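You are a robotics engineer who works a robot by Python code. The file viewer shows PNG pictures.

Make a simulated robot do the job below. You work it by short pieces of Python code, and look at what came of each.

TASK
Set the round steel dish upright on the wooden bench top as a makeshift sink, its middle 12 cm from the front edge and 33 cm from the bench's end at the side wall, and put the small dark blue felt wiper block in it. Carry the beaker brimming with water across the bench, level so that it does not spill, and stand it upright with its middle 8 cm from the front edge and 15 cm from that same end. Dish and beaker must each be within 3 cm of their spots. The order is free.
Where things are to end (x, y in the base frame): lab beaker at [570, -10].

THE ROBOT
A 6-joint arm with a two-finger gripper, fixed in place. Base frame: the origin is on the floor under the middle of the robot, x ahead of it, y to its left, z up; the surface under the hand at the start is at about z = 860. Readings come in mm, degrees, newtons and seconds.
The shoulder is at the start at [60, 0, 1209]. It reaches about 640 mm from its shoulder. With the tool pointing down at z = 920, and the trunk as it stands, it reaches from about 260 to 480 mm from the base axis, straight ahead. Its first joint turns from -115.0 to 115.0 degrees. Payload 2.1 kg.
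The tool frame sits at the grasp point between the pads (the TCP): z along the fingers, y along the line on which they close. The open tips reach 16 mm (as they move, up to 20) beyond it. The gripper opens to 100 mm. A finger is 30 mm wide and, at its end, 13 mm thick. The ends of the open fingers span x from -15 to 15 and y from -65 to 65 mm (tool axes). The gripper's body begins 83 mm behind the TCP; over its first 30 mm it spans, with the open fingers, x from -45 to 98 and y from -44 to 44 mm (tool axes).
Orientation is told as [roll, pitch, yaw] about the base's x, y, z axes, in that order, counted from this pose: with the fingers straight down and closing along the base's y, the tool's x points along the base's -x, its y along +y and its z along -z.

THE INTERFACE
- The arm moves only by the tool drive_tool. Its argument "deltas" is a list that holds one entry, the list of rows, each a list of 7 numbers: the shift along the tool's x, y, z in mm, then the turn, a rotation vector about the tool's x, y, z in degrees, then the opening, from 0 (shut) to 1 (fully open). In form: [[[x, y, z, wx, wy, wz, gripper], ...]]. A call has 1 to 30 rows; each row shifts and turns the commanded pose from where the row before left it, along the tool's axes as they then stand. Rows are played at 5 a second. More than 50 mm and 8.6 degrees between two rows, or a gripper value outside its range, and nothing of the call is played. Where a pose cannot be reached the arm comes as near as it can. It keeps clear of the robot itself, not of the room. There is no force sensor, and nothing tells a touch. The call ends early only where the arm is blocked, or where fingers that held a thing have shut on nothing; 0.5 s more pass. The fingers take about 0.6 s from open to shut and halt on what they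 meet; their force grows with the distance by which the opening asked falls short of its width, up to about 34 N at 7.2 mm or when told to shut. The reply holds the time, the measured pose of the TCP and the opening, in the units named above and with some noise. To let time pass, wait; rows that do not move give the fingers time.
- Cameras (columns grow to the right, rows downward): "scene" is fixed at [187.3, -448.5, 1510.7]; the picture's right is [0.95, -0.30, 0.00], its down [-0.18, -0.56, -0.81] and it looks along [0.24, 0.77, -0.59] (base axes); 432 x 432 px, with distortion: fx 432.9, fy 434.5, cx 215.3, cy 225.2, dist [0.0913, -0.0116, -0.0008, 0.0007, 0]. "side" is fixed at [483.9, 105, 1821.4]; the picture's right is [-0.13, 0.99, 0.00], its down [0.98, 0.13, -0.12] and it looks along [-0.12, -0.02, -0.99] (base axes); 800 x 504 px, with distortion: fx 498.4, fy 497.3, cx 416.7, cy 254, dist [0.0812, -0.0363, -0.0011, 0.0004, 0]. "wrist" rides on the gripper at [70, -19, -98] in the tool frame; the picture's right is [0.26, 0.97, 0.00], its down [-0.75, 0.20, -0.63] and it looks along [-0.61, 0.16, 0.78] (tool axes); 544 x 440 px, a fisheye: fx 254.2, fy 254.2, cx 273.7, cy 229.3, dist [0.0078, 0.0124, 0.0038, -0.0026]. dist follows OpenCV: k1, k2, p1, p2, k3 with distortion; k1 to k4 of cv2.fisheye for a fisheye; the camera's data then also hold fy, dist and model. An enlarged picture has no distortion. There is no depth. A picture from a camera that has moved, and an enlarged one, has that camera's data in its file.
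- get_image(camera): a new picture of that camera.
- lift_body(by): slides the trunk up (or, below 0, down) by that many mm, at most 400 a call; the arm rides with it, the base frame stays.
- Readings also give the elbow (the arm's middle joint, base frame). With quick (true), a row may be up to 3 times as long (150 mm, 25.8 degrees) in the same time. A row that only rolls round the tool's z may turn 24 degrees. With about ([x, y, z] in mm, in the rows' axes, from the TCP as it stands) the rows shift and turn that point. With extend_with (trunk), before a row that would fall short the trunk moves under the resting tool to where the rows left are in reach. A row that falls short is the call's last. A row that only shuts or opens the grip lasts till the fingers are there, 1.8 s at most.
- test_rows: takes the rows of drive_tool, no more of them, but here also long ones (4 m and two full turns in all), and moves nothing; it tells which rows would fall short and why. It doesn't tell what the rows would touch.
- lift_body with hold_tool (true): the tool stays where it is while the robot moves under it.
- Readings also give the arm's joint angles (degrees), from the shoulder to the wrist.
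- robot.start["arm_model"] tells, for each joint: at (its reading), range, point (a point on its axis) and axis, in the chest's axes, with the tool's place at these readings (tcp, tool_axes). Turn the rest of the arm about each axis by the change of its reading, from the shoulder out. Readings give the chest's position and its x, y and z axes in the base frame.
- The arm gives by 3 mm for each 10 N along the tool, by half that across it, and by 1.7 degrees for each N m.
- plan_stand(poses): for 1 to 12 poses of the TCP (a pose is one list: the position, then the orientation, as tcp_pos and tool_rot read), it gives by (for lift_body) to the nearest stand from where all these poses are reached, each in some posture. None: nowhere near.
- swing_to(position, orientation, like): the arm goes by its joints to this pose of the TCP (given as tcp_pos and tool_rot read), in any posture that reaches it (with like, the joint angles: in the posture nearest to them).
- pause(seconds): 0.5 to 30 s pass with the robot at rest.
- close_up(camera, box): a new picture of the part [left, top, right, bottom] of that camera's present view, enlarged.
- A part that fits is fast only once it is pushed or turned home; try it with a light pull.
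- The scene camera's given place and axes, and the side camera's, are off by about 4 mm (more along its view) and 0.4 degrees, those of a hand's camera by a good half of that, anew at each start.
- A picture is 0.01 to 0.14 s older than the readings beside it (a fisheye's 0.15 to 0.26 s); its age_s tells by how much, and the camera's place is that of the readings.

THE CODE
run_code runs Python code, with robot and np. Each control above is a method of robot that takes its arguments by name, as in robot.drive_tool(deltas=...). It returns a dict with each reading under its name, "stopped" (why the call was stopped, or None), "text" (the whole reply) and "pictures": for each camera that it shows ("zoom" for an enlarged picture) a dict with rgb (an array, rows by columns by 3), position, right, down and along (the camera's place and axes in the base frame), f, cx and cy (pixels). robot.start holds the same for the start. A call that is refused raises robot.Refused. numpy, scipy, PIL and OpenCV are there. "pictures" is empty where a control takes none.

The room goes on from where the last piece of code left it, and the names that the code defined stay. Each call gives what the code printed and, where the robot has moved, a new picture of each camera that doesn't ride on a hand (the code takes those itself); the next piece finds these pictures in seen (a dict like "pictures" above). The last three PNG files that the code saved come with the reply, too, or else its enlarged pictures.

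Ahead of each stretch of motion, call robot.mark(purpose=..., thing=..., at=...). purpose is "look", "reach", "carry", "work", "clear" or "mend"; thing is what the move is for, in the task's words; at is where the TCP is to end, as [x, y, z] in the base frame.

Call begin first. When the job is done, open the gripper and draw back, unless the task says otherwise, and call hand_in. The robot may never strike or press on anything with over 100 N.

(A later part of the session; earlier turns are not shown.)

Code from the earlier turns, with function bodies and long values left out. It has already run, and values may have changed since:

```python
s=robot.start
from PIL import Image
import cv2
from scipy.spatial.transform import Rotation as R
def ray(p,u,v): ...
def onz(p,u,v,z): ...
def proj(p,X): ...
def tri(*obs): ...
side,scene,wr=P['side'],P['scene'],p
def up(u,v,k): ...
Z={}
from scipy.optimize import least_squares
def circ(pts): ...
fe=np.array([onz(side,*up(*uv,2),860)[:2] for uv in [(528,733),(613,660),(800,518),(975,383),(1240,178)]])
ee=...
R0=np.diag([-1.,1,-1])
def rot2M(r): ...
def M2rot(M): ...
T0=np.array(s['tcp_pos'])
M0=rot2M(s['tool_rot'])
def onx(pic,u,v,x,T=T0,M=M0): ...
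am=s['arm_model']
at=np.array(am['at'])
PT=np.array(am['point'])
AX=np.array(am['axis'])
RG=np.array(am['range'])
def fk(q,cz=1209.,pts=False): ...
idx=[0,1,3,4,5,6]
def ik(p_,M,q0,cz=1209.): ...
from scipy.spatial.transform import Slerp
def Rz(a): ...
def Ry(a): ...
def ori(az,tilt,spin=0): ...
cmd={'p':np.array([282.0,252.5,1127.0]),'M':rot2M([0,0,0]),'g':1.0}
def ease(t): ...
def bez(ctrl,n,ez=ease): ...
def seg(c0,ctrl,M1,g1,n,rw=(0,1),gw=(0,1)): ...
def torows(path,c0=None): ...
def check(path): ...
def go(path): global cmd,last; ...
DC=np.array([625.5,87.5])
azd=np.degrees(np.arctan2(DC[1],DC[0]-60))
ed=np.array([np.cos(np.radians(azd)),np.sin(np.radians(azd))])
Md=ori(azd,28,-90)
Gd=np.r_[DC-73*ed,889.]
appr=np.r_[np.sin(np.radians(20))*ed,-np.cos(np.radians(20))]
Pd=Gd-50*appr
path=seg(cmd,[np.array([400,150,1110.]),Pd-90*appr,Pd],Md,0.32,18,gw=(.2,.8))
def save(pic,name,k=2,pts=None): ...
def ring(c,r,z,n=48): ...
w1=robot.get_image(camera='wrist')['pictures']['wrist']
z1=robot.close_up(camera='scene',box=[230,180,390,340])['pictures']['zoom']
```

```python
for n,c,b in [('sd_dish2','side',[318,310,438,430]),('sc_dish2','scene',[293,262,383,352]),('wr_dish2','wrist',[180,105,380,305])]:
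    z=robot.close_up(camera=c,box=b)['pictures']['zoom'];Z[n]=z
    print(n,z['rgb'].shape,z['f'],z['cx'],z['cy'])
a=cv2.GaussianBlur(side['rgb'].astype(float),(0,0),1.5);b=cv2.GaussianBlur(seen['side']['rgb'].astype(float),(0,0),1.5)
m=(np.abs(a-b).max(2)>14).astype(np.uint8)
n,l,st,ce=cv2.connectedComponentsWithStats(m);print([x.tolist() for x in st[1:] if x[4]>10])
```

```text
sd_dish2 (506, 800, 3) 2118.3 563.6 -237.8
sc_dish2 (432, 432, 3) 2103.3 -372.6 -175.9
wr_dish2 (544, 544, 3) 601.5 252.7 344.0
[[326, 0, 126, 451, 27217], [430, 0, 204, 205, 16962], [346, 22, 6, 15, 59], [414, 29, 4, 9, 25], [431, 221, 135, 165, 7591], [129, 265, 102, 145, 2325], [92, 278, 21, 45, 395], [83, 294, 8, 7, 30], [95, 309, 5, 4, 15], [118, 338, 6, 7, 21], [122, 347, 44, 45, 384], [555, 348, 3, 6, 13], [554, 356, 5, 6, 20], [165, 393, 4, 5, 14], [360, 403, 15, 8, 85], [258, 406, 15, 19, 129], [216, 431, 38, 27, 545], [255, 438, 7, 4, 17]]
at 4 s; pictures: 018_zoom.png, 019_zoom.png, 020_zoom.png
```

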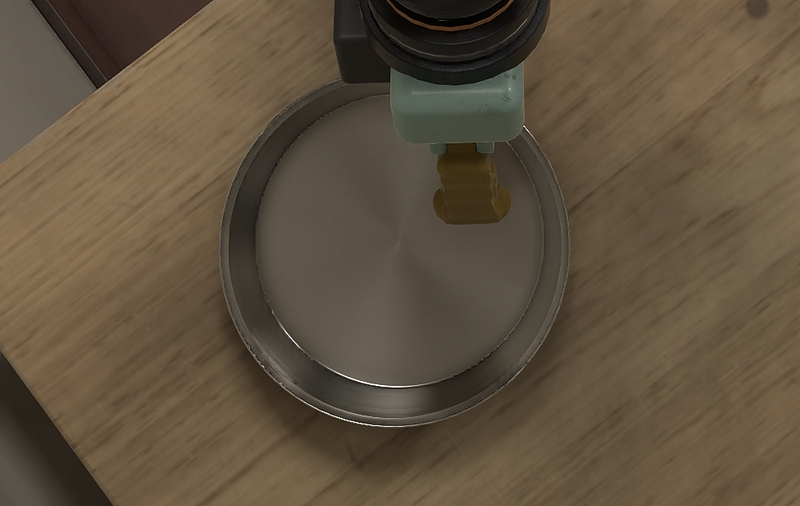

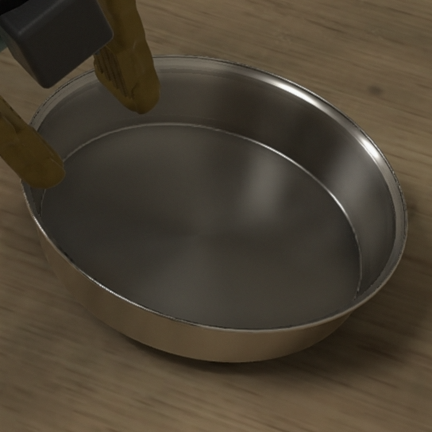

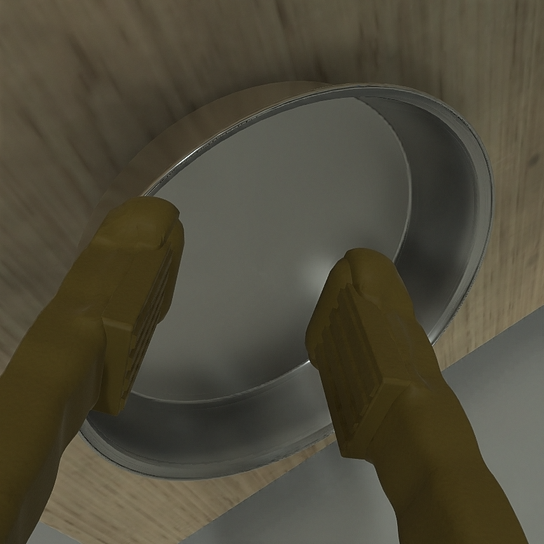

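```python
d1=[(219,247),(570,247),(395,427),(270,121),(520,373),(270,373),(526,128)]
d2=[(23,190),(42,107),(180,55),(300,87),(378,152),(408,225),(365,301),(250,330),(140,307),(55,247)]
d3=[(143,193),(200,146),(280,102),(360,84),(440,101),(485,155),(493,205),(475,275),(433,343),(300,447),(240,470),(170,479),(110,459),(80,432)]
for z in [894,896,898,900,902]:
    print('dish',z,circ([onz(Z['sd_dish2'],*u,z) for u in d1]),circ([onz(Z['sc_dish2'],*u,z) for u in d2]),circ([onz(Z['wr_dish2'],*u,z) for u in d3]))
for z in [860,862,864,866]:
    print('bottom',z,circ([onz(Z['sd_dish2'],*u,z) for u in [(256,240),(544,240),(400,387),(298,137),(298,345)]]),circ([onz(Z['sc_dish2'],*u,z) for u in [(40,205),(100,133),(165,123),(280,155),(345,210),(361,270)]]),circ([onz(Z['wr_dish2'],*u,z) for u in [(356,98),(392,128),(411,190),(396,255),(300,367),(250,390),(190,403),(135,393)]]))
print('knot',onz(w1,*up(214,285,2),860),onz(side,*up(800,596,2),860),onz(scene,*up(799,965,3),860))
print('corner',onz(w1,*up(457,637,2),860))
T1=np.array(last['tcp_pos']);M1=rot2M(last['tool_rot'])
for x in (9,11):
    print(x,'R pad',[onx(Z['wr_dish2'],*u,x,T1,M1) for u in [(383,381),(346,288)]],'far',[onx(Z['wr_dish2'],*u,-x,T1,M1) for u in [(343,457),(318,360)]],'L',[onx(Z['wr_dish2'],*u,x,T1,M1) for u in [(133,329),(168,252)]],[onx(Z['wr_dish2'],*u,-x,T1,M1) for u in [(120,414),(155,325)]])
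print('tips',[onx(Z['wr_dish2'],*u,12,T1,M1) for u in [(358,248),(150,196)]])
print('tip tri', M1.T@(tri((Z['sd_dish2'],471,218),(Z['sc_dish2'],130,92))[0]-T1))
```

```text
dish 894 (array([590.7,  45.6]), np.float64(75.4), np.float64(0.5)) (array([591.8,  49.8]), np.float64(75.7), np.float64(0.9)) (array([595.8,  41.4]), np.float64(78.2), np.float64(0.9))
dish 896 (array([590.4,  45.8]), np.float64(75.2), np.float64(0.5)) (array([590.5,  48.1]), np.float64(75.4), np.float64(0.8)) (array([593.6,  43. ]), np.float64(76.9), np.float64(0.9))
dish 898 (array([590.2,  45.9]), np.float64(75.1), np.float64(0.5)) (array([589.2,  46.5]), np.float64(75.2), np.float64(0.8)) (array([591.4,  44.6]), np.float64(75.6), np.float64(0.9))
dish 900 (array([590.,  46.]), np.float64(74.9), np.float64(0.5)) (array([587.9,  44.9]), np.float64(74.9), np.float64(0.8)) (array([589.2,  46.1]), np.float64(74.3), np.float64(0.9))
dish 902 (array([589.7,  46.2]), np.float64(74.8), np.float64(0.5)) (array([586.6,  43.3]), np.float64(74.7), np.float64(0.8)) (array([587. ,  47.7]), np.float64(73.0), np.float64(0.9))
bottom 860 (array([591.4,  45.4]), np.float64(64.1), np.float64(0.1)) (array([594.6,  53.6]), np.float64(65.1), np.float64(0.9)) (array([599.4,  38.5]), np.float64(68.5), np.float64(0.7))
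bottom 862 (array([591.2,  45.5]), np.float64(64.0), np.float64(0.1)) (array([593.4,  52. ]), np.float64(64.9), np.float64(0.9)) (array([597.6,  39.7]), np.float64(67.6), np.float64(0.7))
bottom 864 (array([590.9,  45.6]), np.float64(63.9), np.float64(0.1)) (array([592.1,  50.5]), np.float64(64.7), np.float64(0.9)) (array([595.9,  41. ]), np.float64(66.7), np.float64(0.7))
bottom 866 (array([590.7,  45.8]), np.float64(63.7), np.float64(0.1)) (array([590.9,  48.9]), np.float64(64.5), np.float64(0.9)) (array([594.1,  42.2]), np.float64(65.8), np.float64(0.7))
knot [458.22569079  71.45745289 860.        ] [458.46735184  68.84106218 860.        ] [455.04586418  67.87190157 860.        ]
corner [ 613.43873368 -160.66678719  860.        ]
9 R pad [array([  9. ,  19. , -22.9]), array([ 9. , 15.8,  4.3])] far [array([ -9. ,  18.2, -24.9]), array([-9. , 15.7,  2. ])] L [array([  9. , -23.6, -22.7]), array([  9. , -20.8,   2.5])] [array([ -9. , -23.2, -24.4]), array([ -9. , -20.4,   2.4])]
11 R pad [array([ 11. ,  17.7, -25.3]), array([11. , 14.6,  1. ])] far [array([-11. ,  19.2, -23.1]), array([-11. ,  16.6,   4.5])] L [array([ 11. , -23.5, -25.2]), array([ 11. , -20.8,  -0.8])] [array([-11. , -23.2, -22.5]), array([-11. , -20.4,   4.9])]
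tips [array([12., 19., 17.]), array([ 12. , -26.8,  17.6])]
tip tri [-1.46087234 22.29642725 25.25444498]
at 4 s; pictures: none, as the robot has not moved
```

```python
DC=np.array([590.2,45.5]);azd=np.degrees(np.arctan2(DC[1],DC[0]-60));ed=np.array([np.cos(np.radians(azd)),np.sin(np.radians(azd))])
Md=ori(azd,32,-90)
cmd['p']=cmd['p']+[0.8,1.0,0]
Gd=np.r_[DC-74.2*ed,890.5]
appr=np.r_[np.sin(np.radians(27))*ed,-np.cos(np.radians(27))]
path=seg(cmd,[np.array([505,52,942.]),Gd-60*appr,Gd-30*appr,Gd],Md,0.2,10,rw=(0,.7),gw=(.6,.8))
def tipclear(w,DC):
    out=[]
    for sg in(-1,1):
        best=1e9
        for x in np.linspace(-9,9,5):
            c=w['p']+w['M']@np.array([x,sg*(w['g']*50+7),13.5])
            r=np.linalg.norm(c[:2]-DC);q=np.array([r,c[2]]);a=np.array([64,866.]);b=np.array([75,899.])
            t=np.clip((q-a)@(b-a)/((b-a)@(b-a)),0,1);best=min(best,np.linalg.norm(q-a-t*(b-a))-6.5)
        out+= [round(best,1),round(c[2]-6.5,1)]
    return out
for w in path: print(w['p'].round(1),round(w['g'],2),[float(x) for x in tipclear(w,DC)])
check(path)
print(w1['position']-M1@np.array([70,-19,-98.]))
```

```text
[535.4  73.4 936.3] 0.32 [8.1, 907.1, 37.3, 928.8]
[529.8  69.4 937.3] 0.32 [8.9, 907.9, 38.2, 930.1]
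[521.4  63.1 938.6] 0.32 [11.2, 909.0, 38.6, 931.7]
[511.   54.6 939.1] 0.32 [16.8, 909.3, 37.2, 932.6]
[501.7  44.5 934.3] 0.32 [21.9, 904.4, 31.0, 928.2]
[502.5  39.4 920.8] 0.32 [18.9, 890.7, 19.4, 914.9]
[507.5  38.7 908.3] 0.26 [14.4, 879.8, 11.1, 901.0]
[512.1  38.8 898.7] 0.2 [10.1, 871.8, 9.2, 889.8]
[515.2  39.1 892.6] 0.2 [9.1, 865.6, 10.2, 883.7]
[516.3  39.2 890.5] 0.2 [8.8, 863.5, 10.5, 881.6]
rows 10 max step 14.5 max turn 1.2
every row is in reach
[537.03658502  75.44773901 935.90392608]
at 4 s; pictures: scene, side
```

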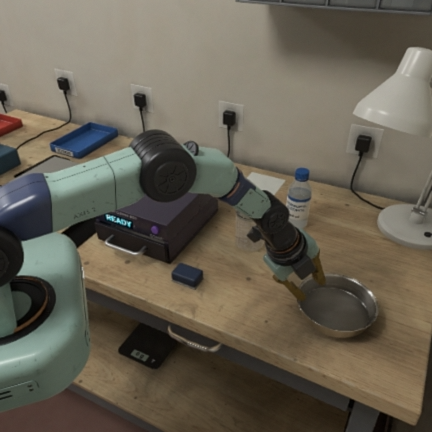

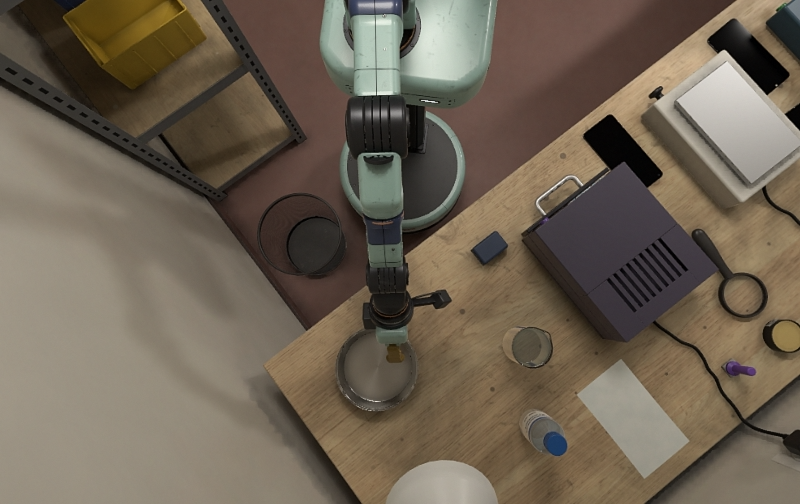

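```python
path=seg(cmd,[np.array([505,52,944.]),Gd-60*appr,Gd-30*appr,Gd],Md,0.2,10,rw=(0,.7),gw=(.3,.6))
robot.mark(purpose='reach',thing='round steel dish',at=Gd.round().tolist())
go(path)
w2=robot.get_image(camera='wrist')['pictures']['wrist']
save(w2,'w.png',2,np.r_[ring(DC,75,899),[Gd]])
z1=robot.close_up(camera='scene',box=[260,230,390,360])['pictures']['zoom'];save(z1,'z.png',2,[last['tcp_pos']])
```

```text
t: 6.5
tcp_pos: [515.5, 39.3, 890.7]
tool_rot: [31.9, -0.1, -85.1]
grip_width: 19.6
joint angles: [-5.0, 74.2, 0.0, 77.1, 1.7, -3.2, 88.3]
elbow: [276.4, 17.9, 1235.8]
joints allow a turn about the tool's z of: [100.0, -280.0]
trunk travel left (down, up): [-844.0, 146.0]
chest position: [-0.1, 0.8, 1209.0]
chest axes: [[1.0, 0.0, 0.0], [0.0, 1.0, -0.0002], [0.0, 0.0002, 1.0]]
stopped None cmd [516.3  39.2 890.5] [ 32.    0.  -85.1]
at 7 s; pictures: scene, side, w.png, z.png
```

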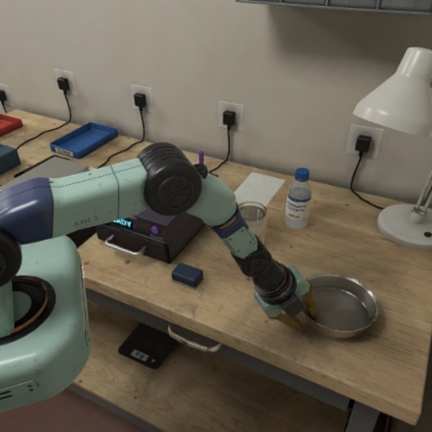

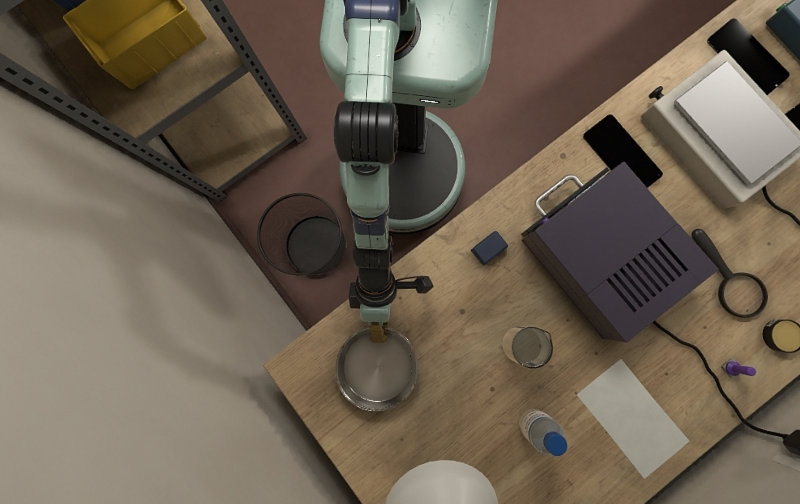

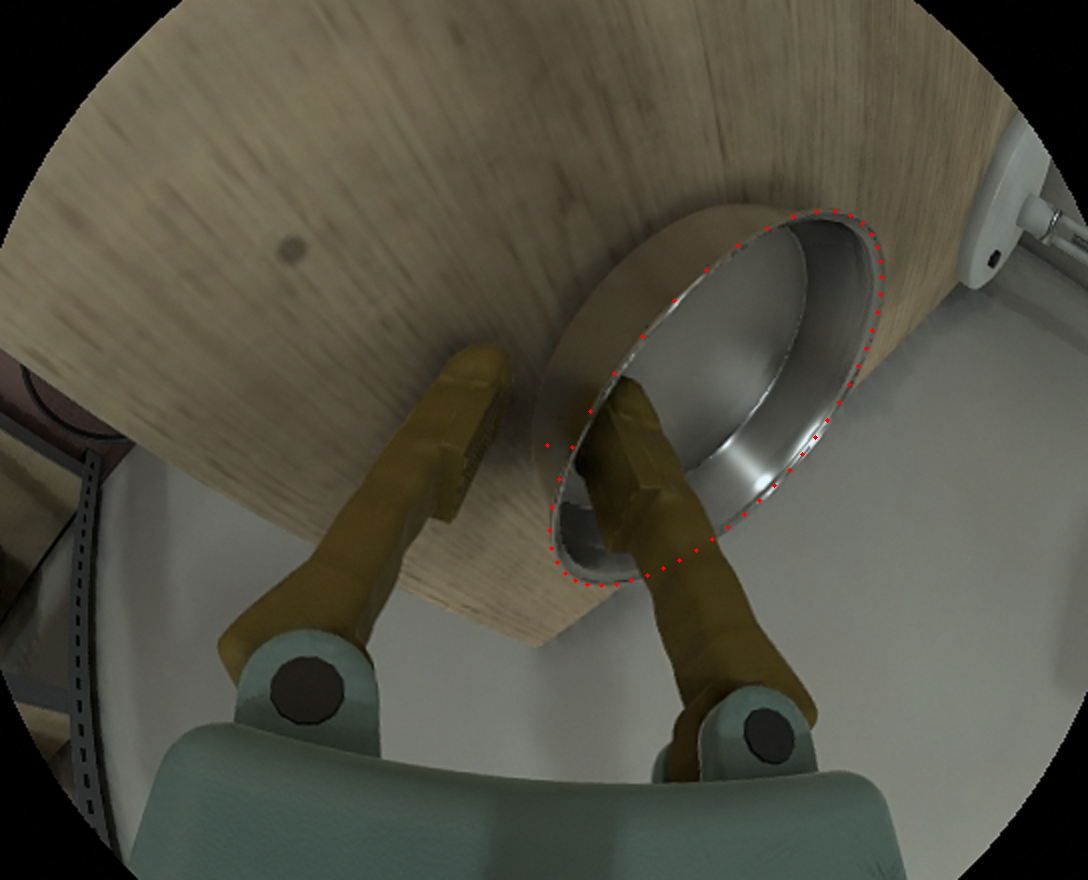

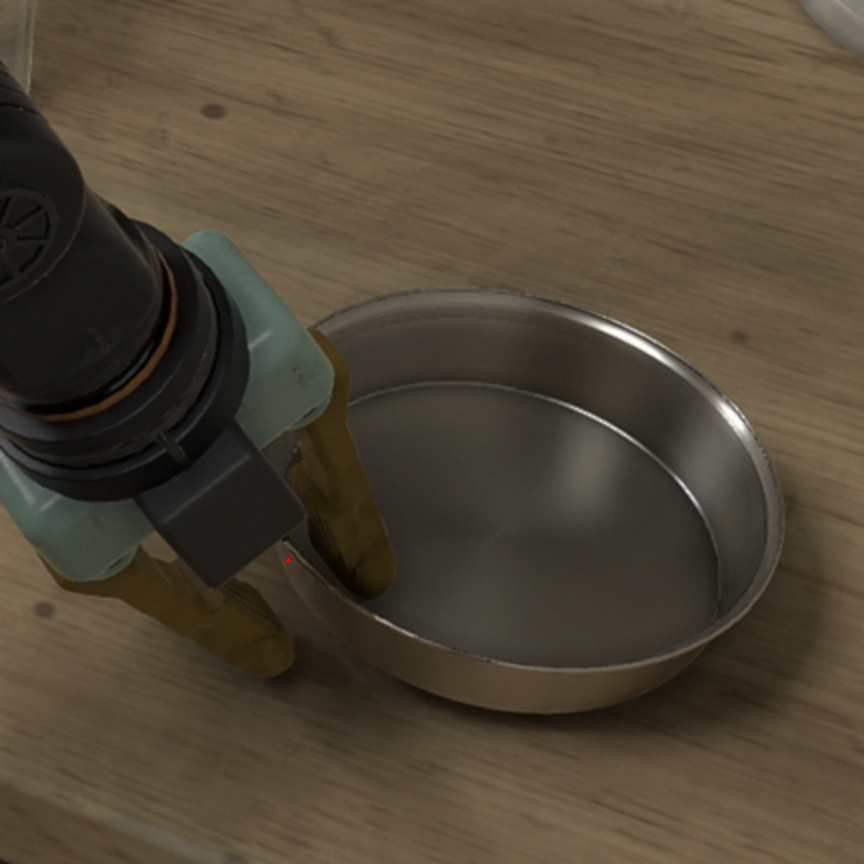

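```python
go([dict(cmd,g=0.0)])
w3=robot.get_image(camera='wrist')['pictures']['wrist']
save(w3,'w.png',2,np.r_[ring(DC,75,899),[Gd]])
z1=robot.close_up(camera='scene',box=[260,230,390,360])['pictures']['zoom'];save(z1,'z.png',2,[last['tcp_pos']])
z2=robot.close_up(camera='side',box=[250,200,500,400])['pictures']['zoom'];save(z2,'z2.png',2)
```

```text
t: 7.3
tcp_pos: [517.5, 39.1, 890.5]
tool_rot: [32.0, -0.1, -85.1]
grip_width: 5.0
joint angles: [-5.0, 74.2, 0.0, 77.0, 1.9, -3.1, 88.2]
elbow: [276.4, 17.9, 1235.8]
joints allow a turn about the tool's z of: [100.0, -280.0]
trunk travel left (down, up): [-844.0, 146.0]
chest position: [0.3, 0.8, 1209.0]
chest axes: [[1.0, 0.0, -0.0004], [0.0, 1.0, -0.0002], [0.0004, 0.0002, 1.0]]
stopped None cmd [516.3  39.2 890.5] [ 32.    0.  -85.1]
at 7 s; pictures: scene, side, w.png, z.png, z2.png
```

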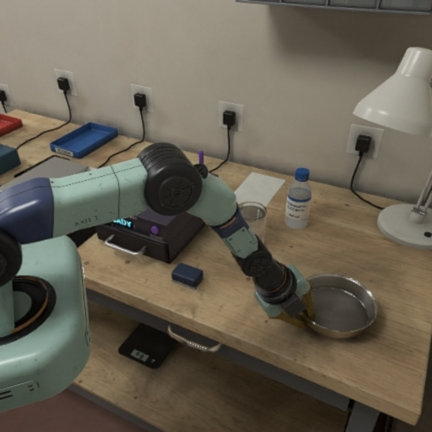

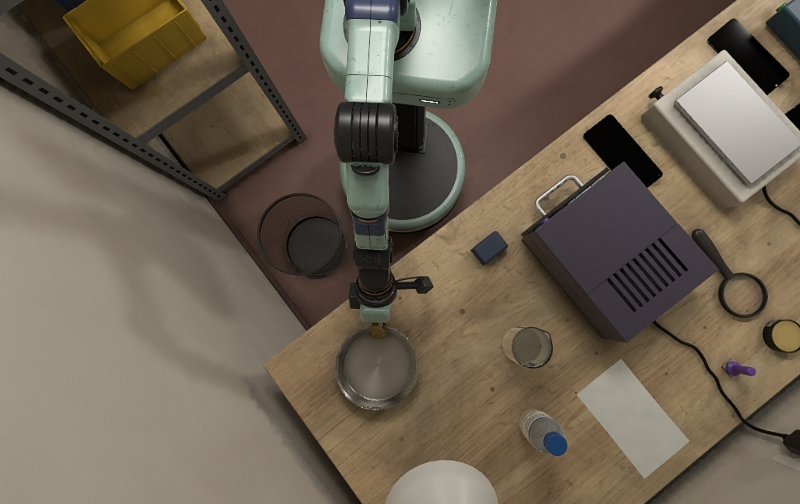

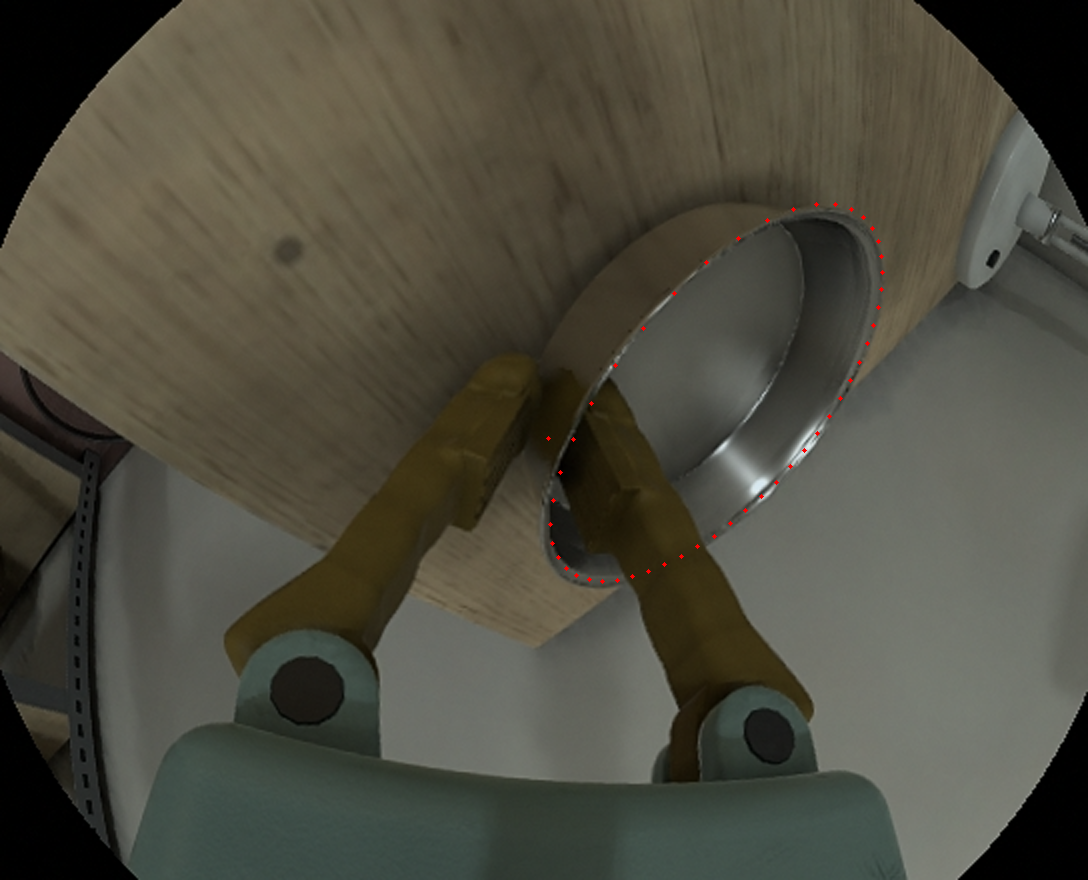

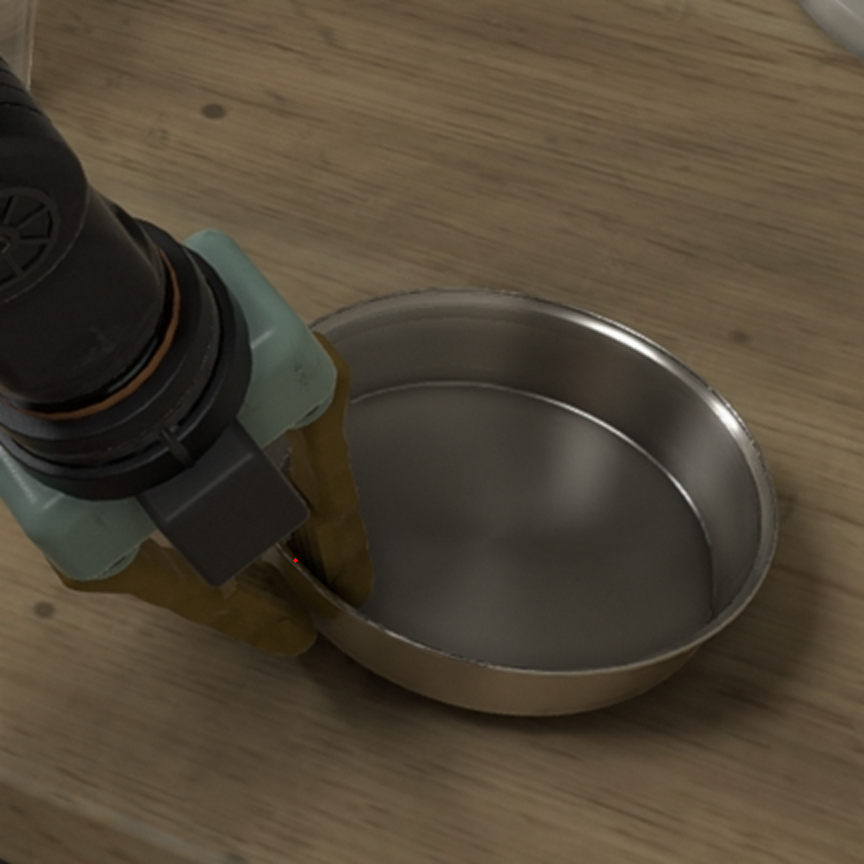

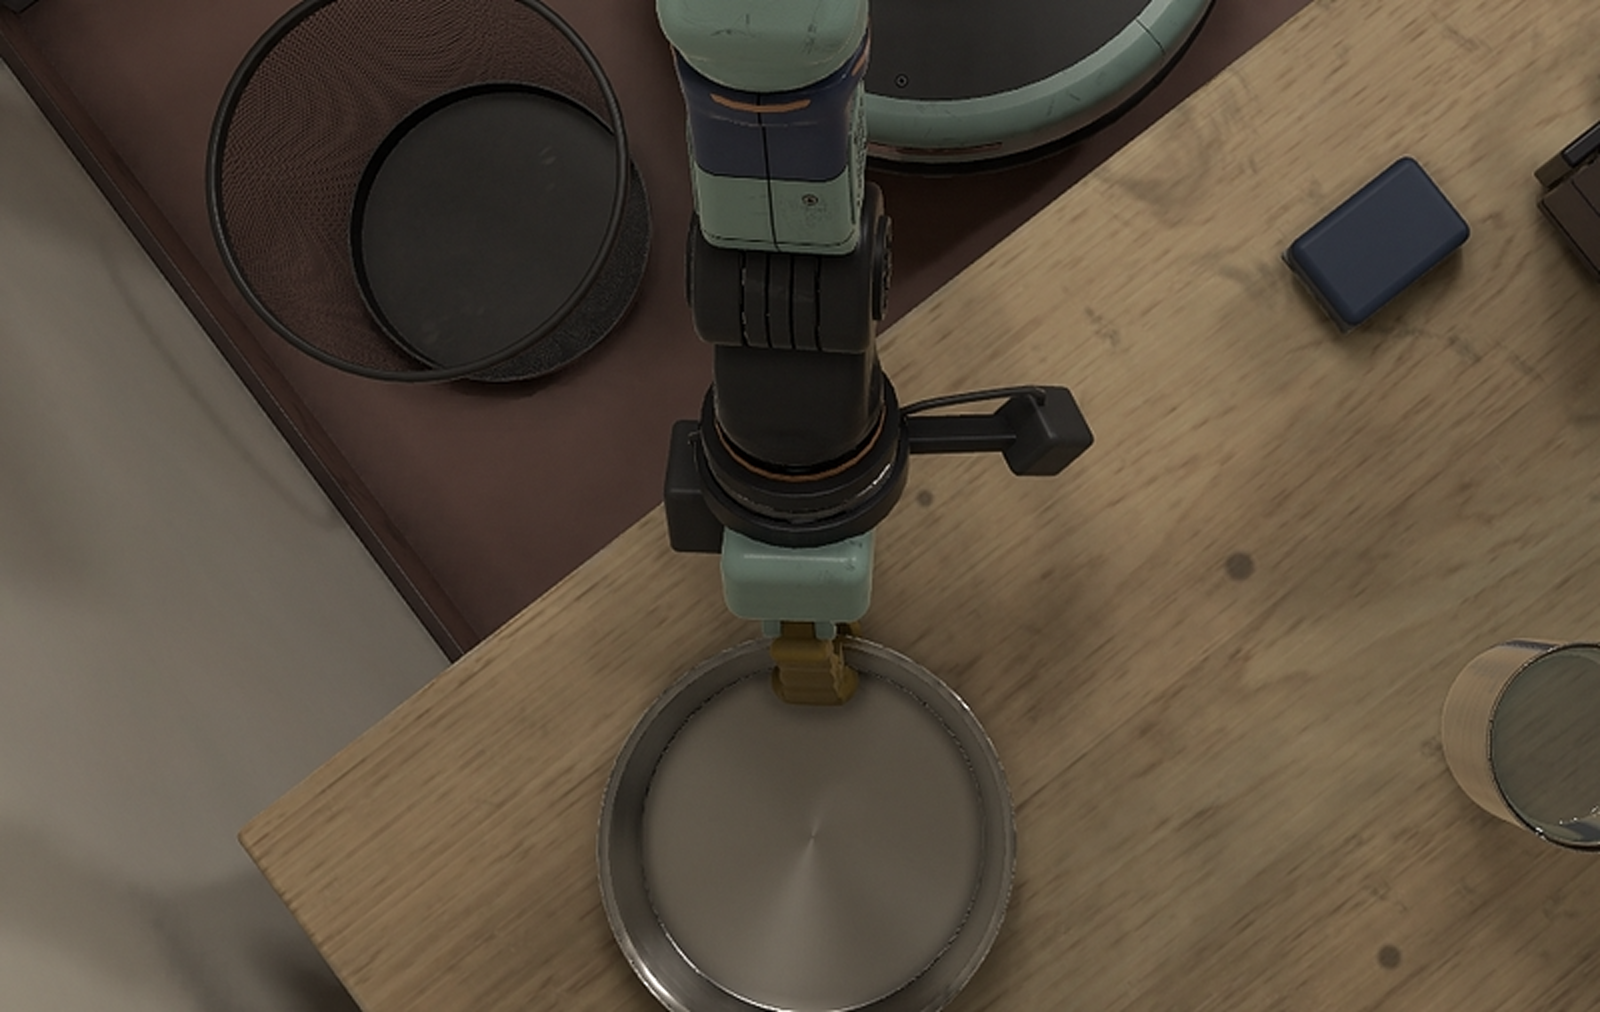

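```python
def line(pts):
    pts=np.array(pts)[:,:2];c=pts.mean(0);d=np.linalg.svd(pts-c)[2][0];return c,d
def spots(fp,ep):
    c1,d1=line(fp);c2,d2=line(ep)
    if d1[1]<0:d1=-d1
    if d2[1]<0:d2=-d2
    t=np.linalg.solve(np.c_[d1,-d2],c2-c1);C=c1+t[0]*d1
    n=np.array([d1[1],-d1[0]])
    print('corner',C.round(1),d1.round(4),d2.round(4),'dish',(C+330*d1+120*n).round(1),'beaker',(C+150*d1+80*n).round(1))
    return C,d1,n
Bs=spots([onz(z2,*up(*u,2),860) for u in [(238,835),(455,662),(885,335),(1315,0)]]+[np.r_[fe[-1],860]],[onz(z2,*up(*u,2),860) for u in [(238,835),(370,1011)]]+[np.r_[e,860] for e in ee[1:]])
Bc=spots([onz(scene,*up(*uv,3),860) for uv in [(1257,1244),(262,838),(700,1017)]],[onz(scene,*up(*uv,3),860) for uv in [(1257,1244),(1294,980)]])
DT=np.array([463.,147.]);azt=np.degrees(np.arctan2(DT[1],DT[0]-60));et=np.array([np.cos(np.radians(azt)),np.sin(np.radians(azt))])
Gt=np.r_[DT-72*et,890.8]
def azof(p_): return np.degrees(np.arctan2(p_[1],p_[0]-60))
pts,_=bez([cmd['p'],cmd['p']+[0,0,65],Gt+[0,0,65],Gt+[0,0,24]],13)
path=[dict(p=q,M=ori(azof(q),32,-90),g=0.0) for q in pts]
print(pts.round());check(path+seg(path[-1],[Gt],path[-1]['M'],0,4))
```

```text
corner [ 615.5 -168. ] [-0.7121  0.7021] [0.7083 0.7059] dish [464.7 149.2] beaker [564.8  -5.7]
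corner [ 607.4 -173.9] [-0.7117  0.7025] [0.7066 0.7076] dish [456.9 143.3] beaker [556.9 -11.6]
[[516.  39. 893.]
 [515.  40. 901.]
 [511.  43. 912.]
 [501.  49. 924.]
 [487.  59. 934.]
 [470.  71. 940.]
 [452.  83. 943.]
 [434.  95. 942.]
 [418. 106. 939.]
 [406. 115. 933.]
 [398. 121. 925.]
 [396. 122. 917.]
 [395. 122. 915.]]
rows 17 max step 22.2 max turn 2.3
every row is in reach
at 7 s; pictures: scene, side
```

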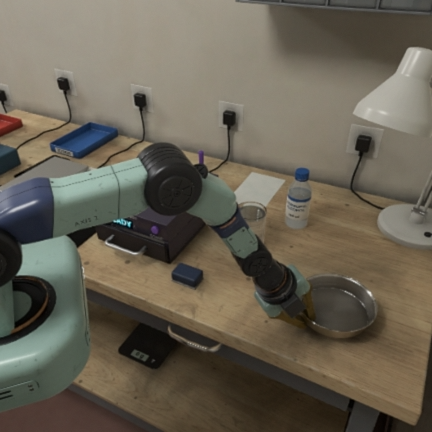

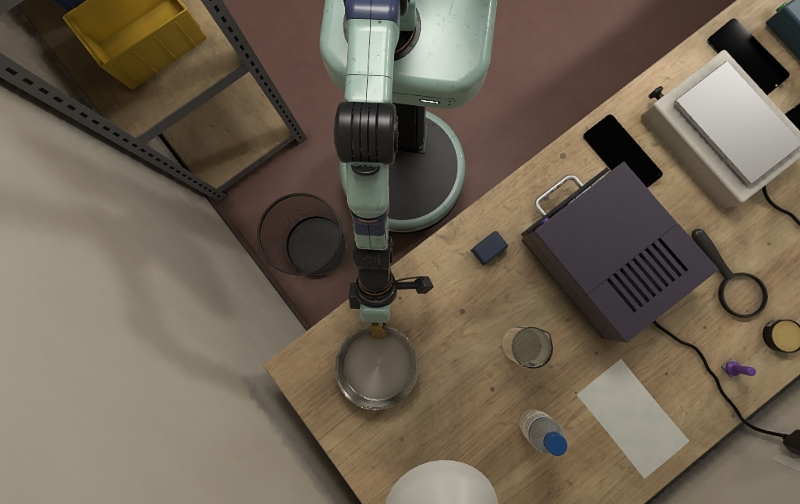

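```python
DT=np.array([464.5,148.]);azt=azof(DT);et=np.array([np.cos(np.radians(azt)),np.sin(np.radians(azt))])
Gt=np.r_[DT-72*et,890.8]
pts,_=bez([cmd['p'],cmd['p']+[0,0,65],Gt+[0,0,65],Gt+[0,0,24]],13)
path=[dict(p=q,M=ori(azof(q),32,-90),g=0.0) for q in pts]
robot.mark(purpose='carry',thing='round steel dish',at=Gt.round().tolist())
go(path)
w4=robot.get_image(camera='wrist')['pictures']['wrist']
save(w4,'w.png',2,np.r_[ring(DT,75,899+24)])
z1=robot.close_up(camera='scene',box=[180,190,330,340])['pictures']['zoom'];save(z1,'z.png',2,ring(DT,75,899+24))
```

```text
t: 10.4
tcp_pos: [397.4, 123.4, 913.8]
tool_rot: [31.7, 0.3, -70.2]
grip_width: 5.0
joint angles: [-20.2, 57.4, 0.0, 118.9, 0.0, -28.0, 90.4]
elbow: [249.3, 70.6, 1303.3]
joints allow a turn about the tool's z of: [80.0, -260.0]
trunk travel left (down, up): [-844.0, 146.0]
chest position: [0.4, 0.9, 1209.0]
chest axes: [[1.0, 0.0, -0.0005], [0.0, 1.0, -0.0003], [0.0005, 0.0003, 1.0]]
stopped None cmd [396.9 123.3 914.8] [ 32.    0.  -69.9]
at 10 s; pictures: scene, side, w.png, z.png
```

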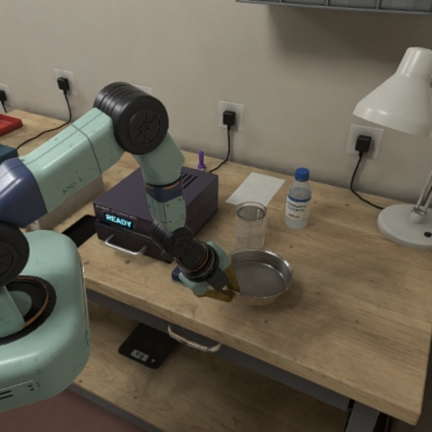

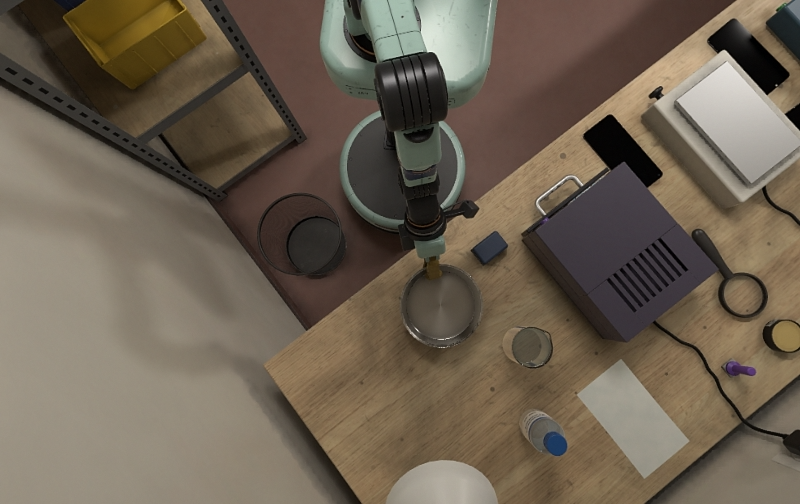

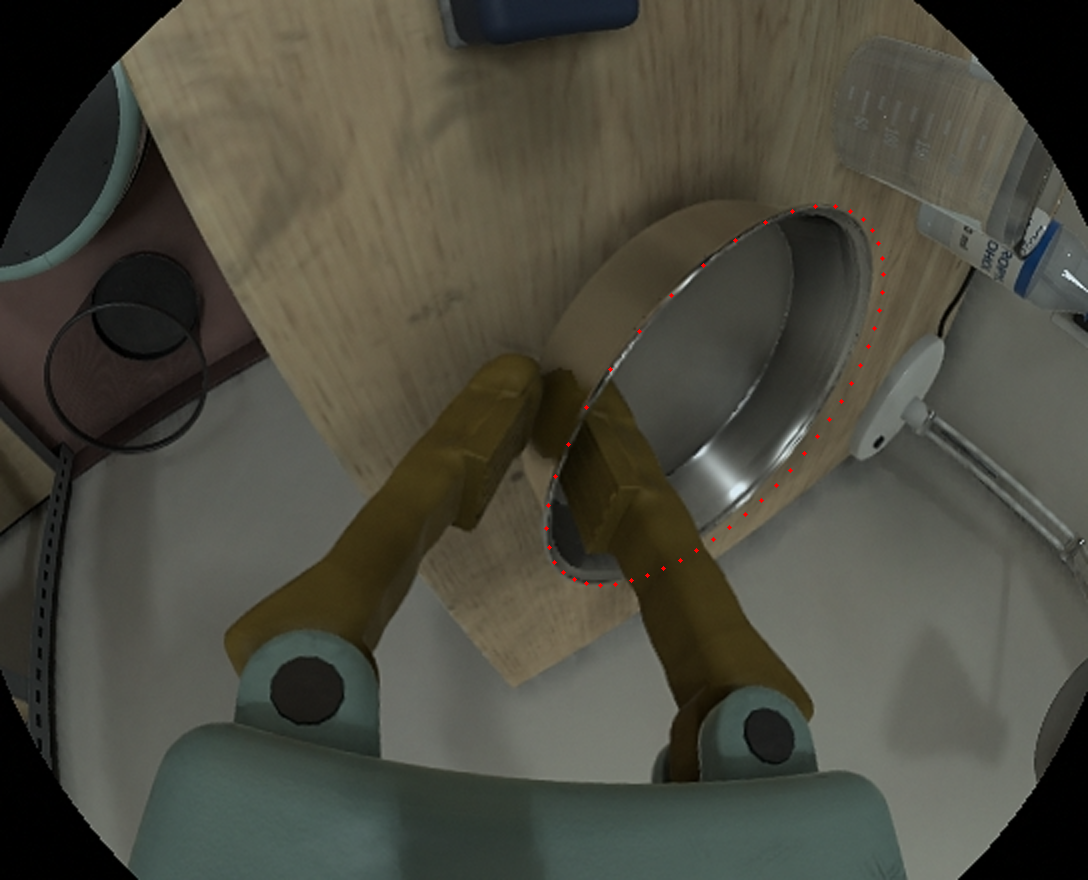

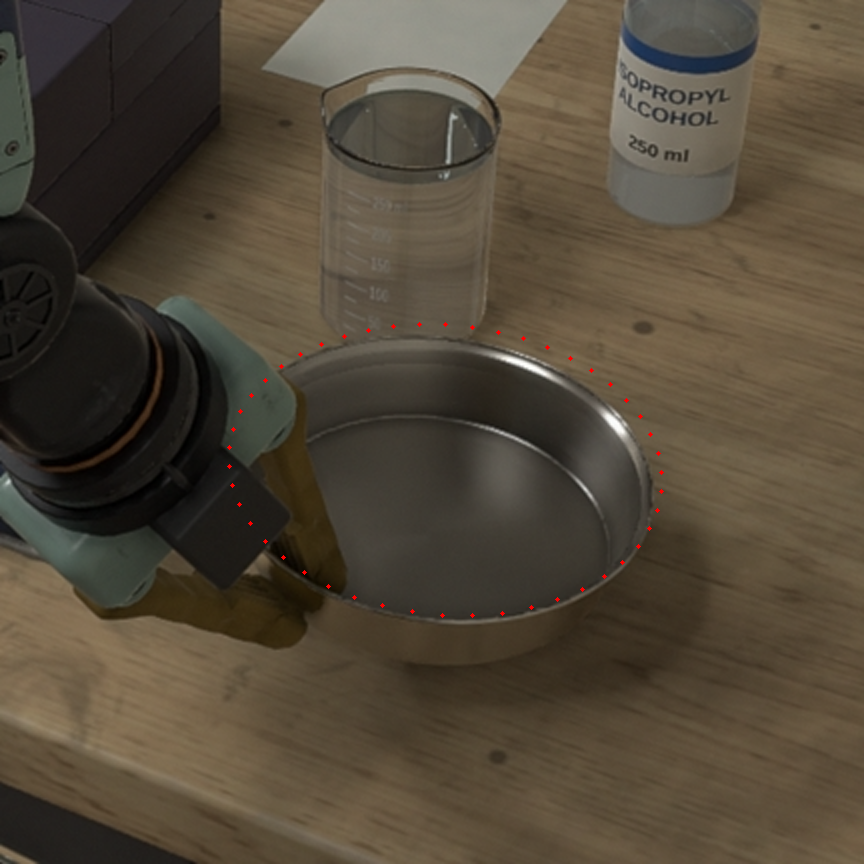

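```python
go(seg(cmd,[Gt],cmd['M'],0.0,5))
robot.mark(purpose='clear',thing='round steel dish',at=Gt.round().tolist())
go([dict(cmd,g=0.2)])
w5=robot.get_image(camera='wrist')['pictures']['wrist']
save(w5,'w.png',2,np.r_[ring(DT,75,899)])
BC=np.array([341.2,228.]);bl=np.array([np.cos(np.radians(-44.5)),np.sin(np.radians(-44.5))]);bs=np.array([-bl[1],bl[0]])
def blockpts(c,z=882): return np.array([np.r_[c+a*29*bl+b*19*bs,z] for a in(-1,0,1) for b in(-1,0,1)])
KC=np.array([515.5,307.])
z2=robot.close_up(camera='side',box=[370,210,600,380])['pictures']['zoom'];save(z2,'z2.png',2,np.r_[ring(DT,75,899),blockpts(BC),ring(KC,35,954,24)])
```

```text
t: 11.7
tcp_pos: [397.6, 123.0, 891.3]
tool_rot: [32.2, -0.1, -69.9]
grip_width: 5.0
joint angles: [-20.3, 63.7, 0.0, 115.6, 0.3, -31.6, 89.9]
elbow: [254.7, 73.2, 1279.9]
joints allow a turn about the tool's z of: [80.0, -260.0]
trunk travel left (down, up): [-844.0, 146.0]
chest position: [0.0, 0.6, 1209.0]
chest axes: [[1.0, 0.0, -0.0001], [0.0, 1.0, 0.0], [0.0001, 0.0, 1.0]]
stopped None cmd [396.9 123.3 890.8] [ 32.    0.  -69.9]
t: 12.6
tcp_pos: [397.6, 122.6, 891.2]
tool_rot: [32.2, -0.1, -69.9]
grip_width: 19.9
joint angles: [-20.2, 63.8, 0.0, 115.6, 0.2, -31.5, 89.9]
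elbow: [254.7, 73.2, 1279.9]
joints allow a turn about the tool's z of: [80.0, -260.0]
trunk travel left (down, up): [-844.0, 146.0]
chest position: [-0.1, 0.7, 1209.0]
chest axes: [[1.0, 0.0, 0.0], [0.0, 1.0, -0.0002], [0.0, 0.0002, 1.0]]
stopped None cmd [396.9 123.3 890.8] [ 32.    0.  -69.9]
at 13 s; pictures: scene, side, w.png, z2.png
```

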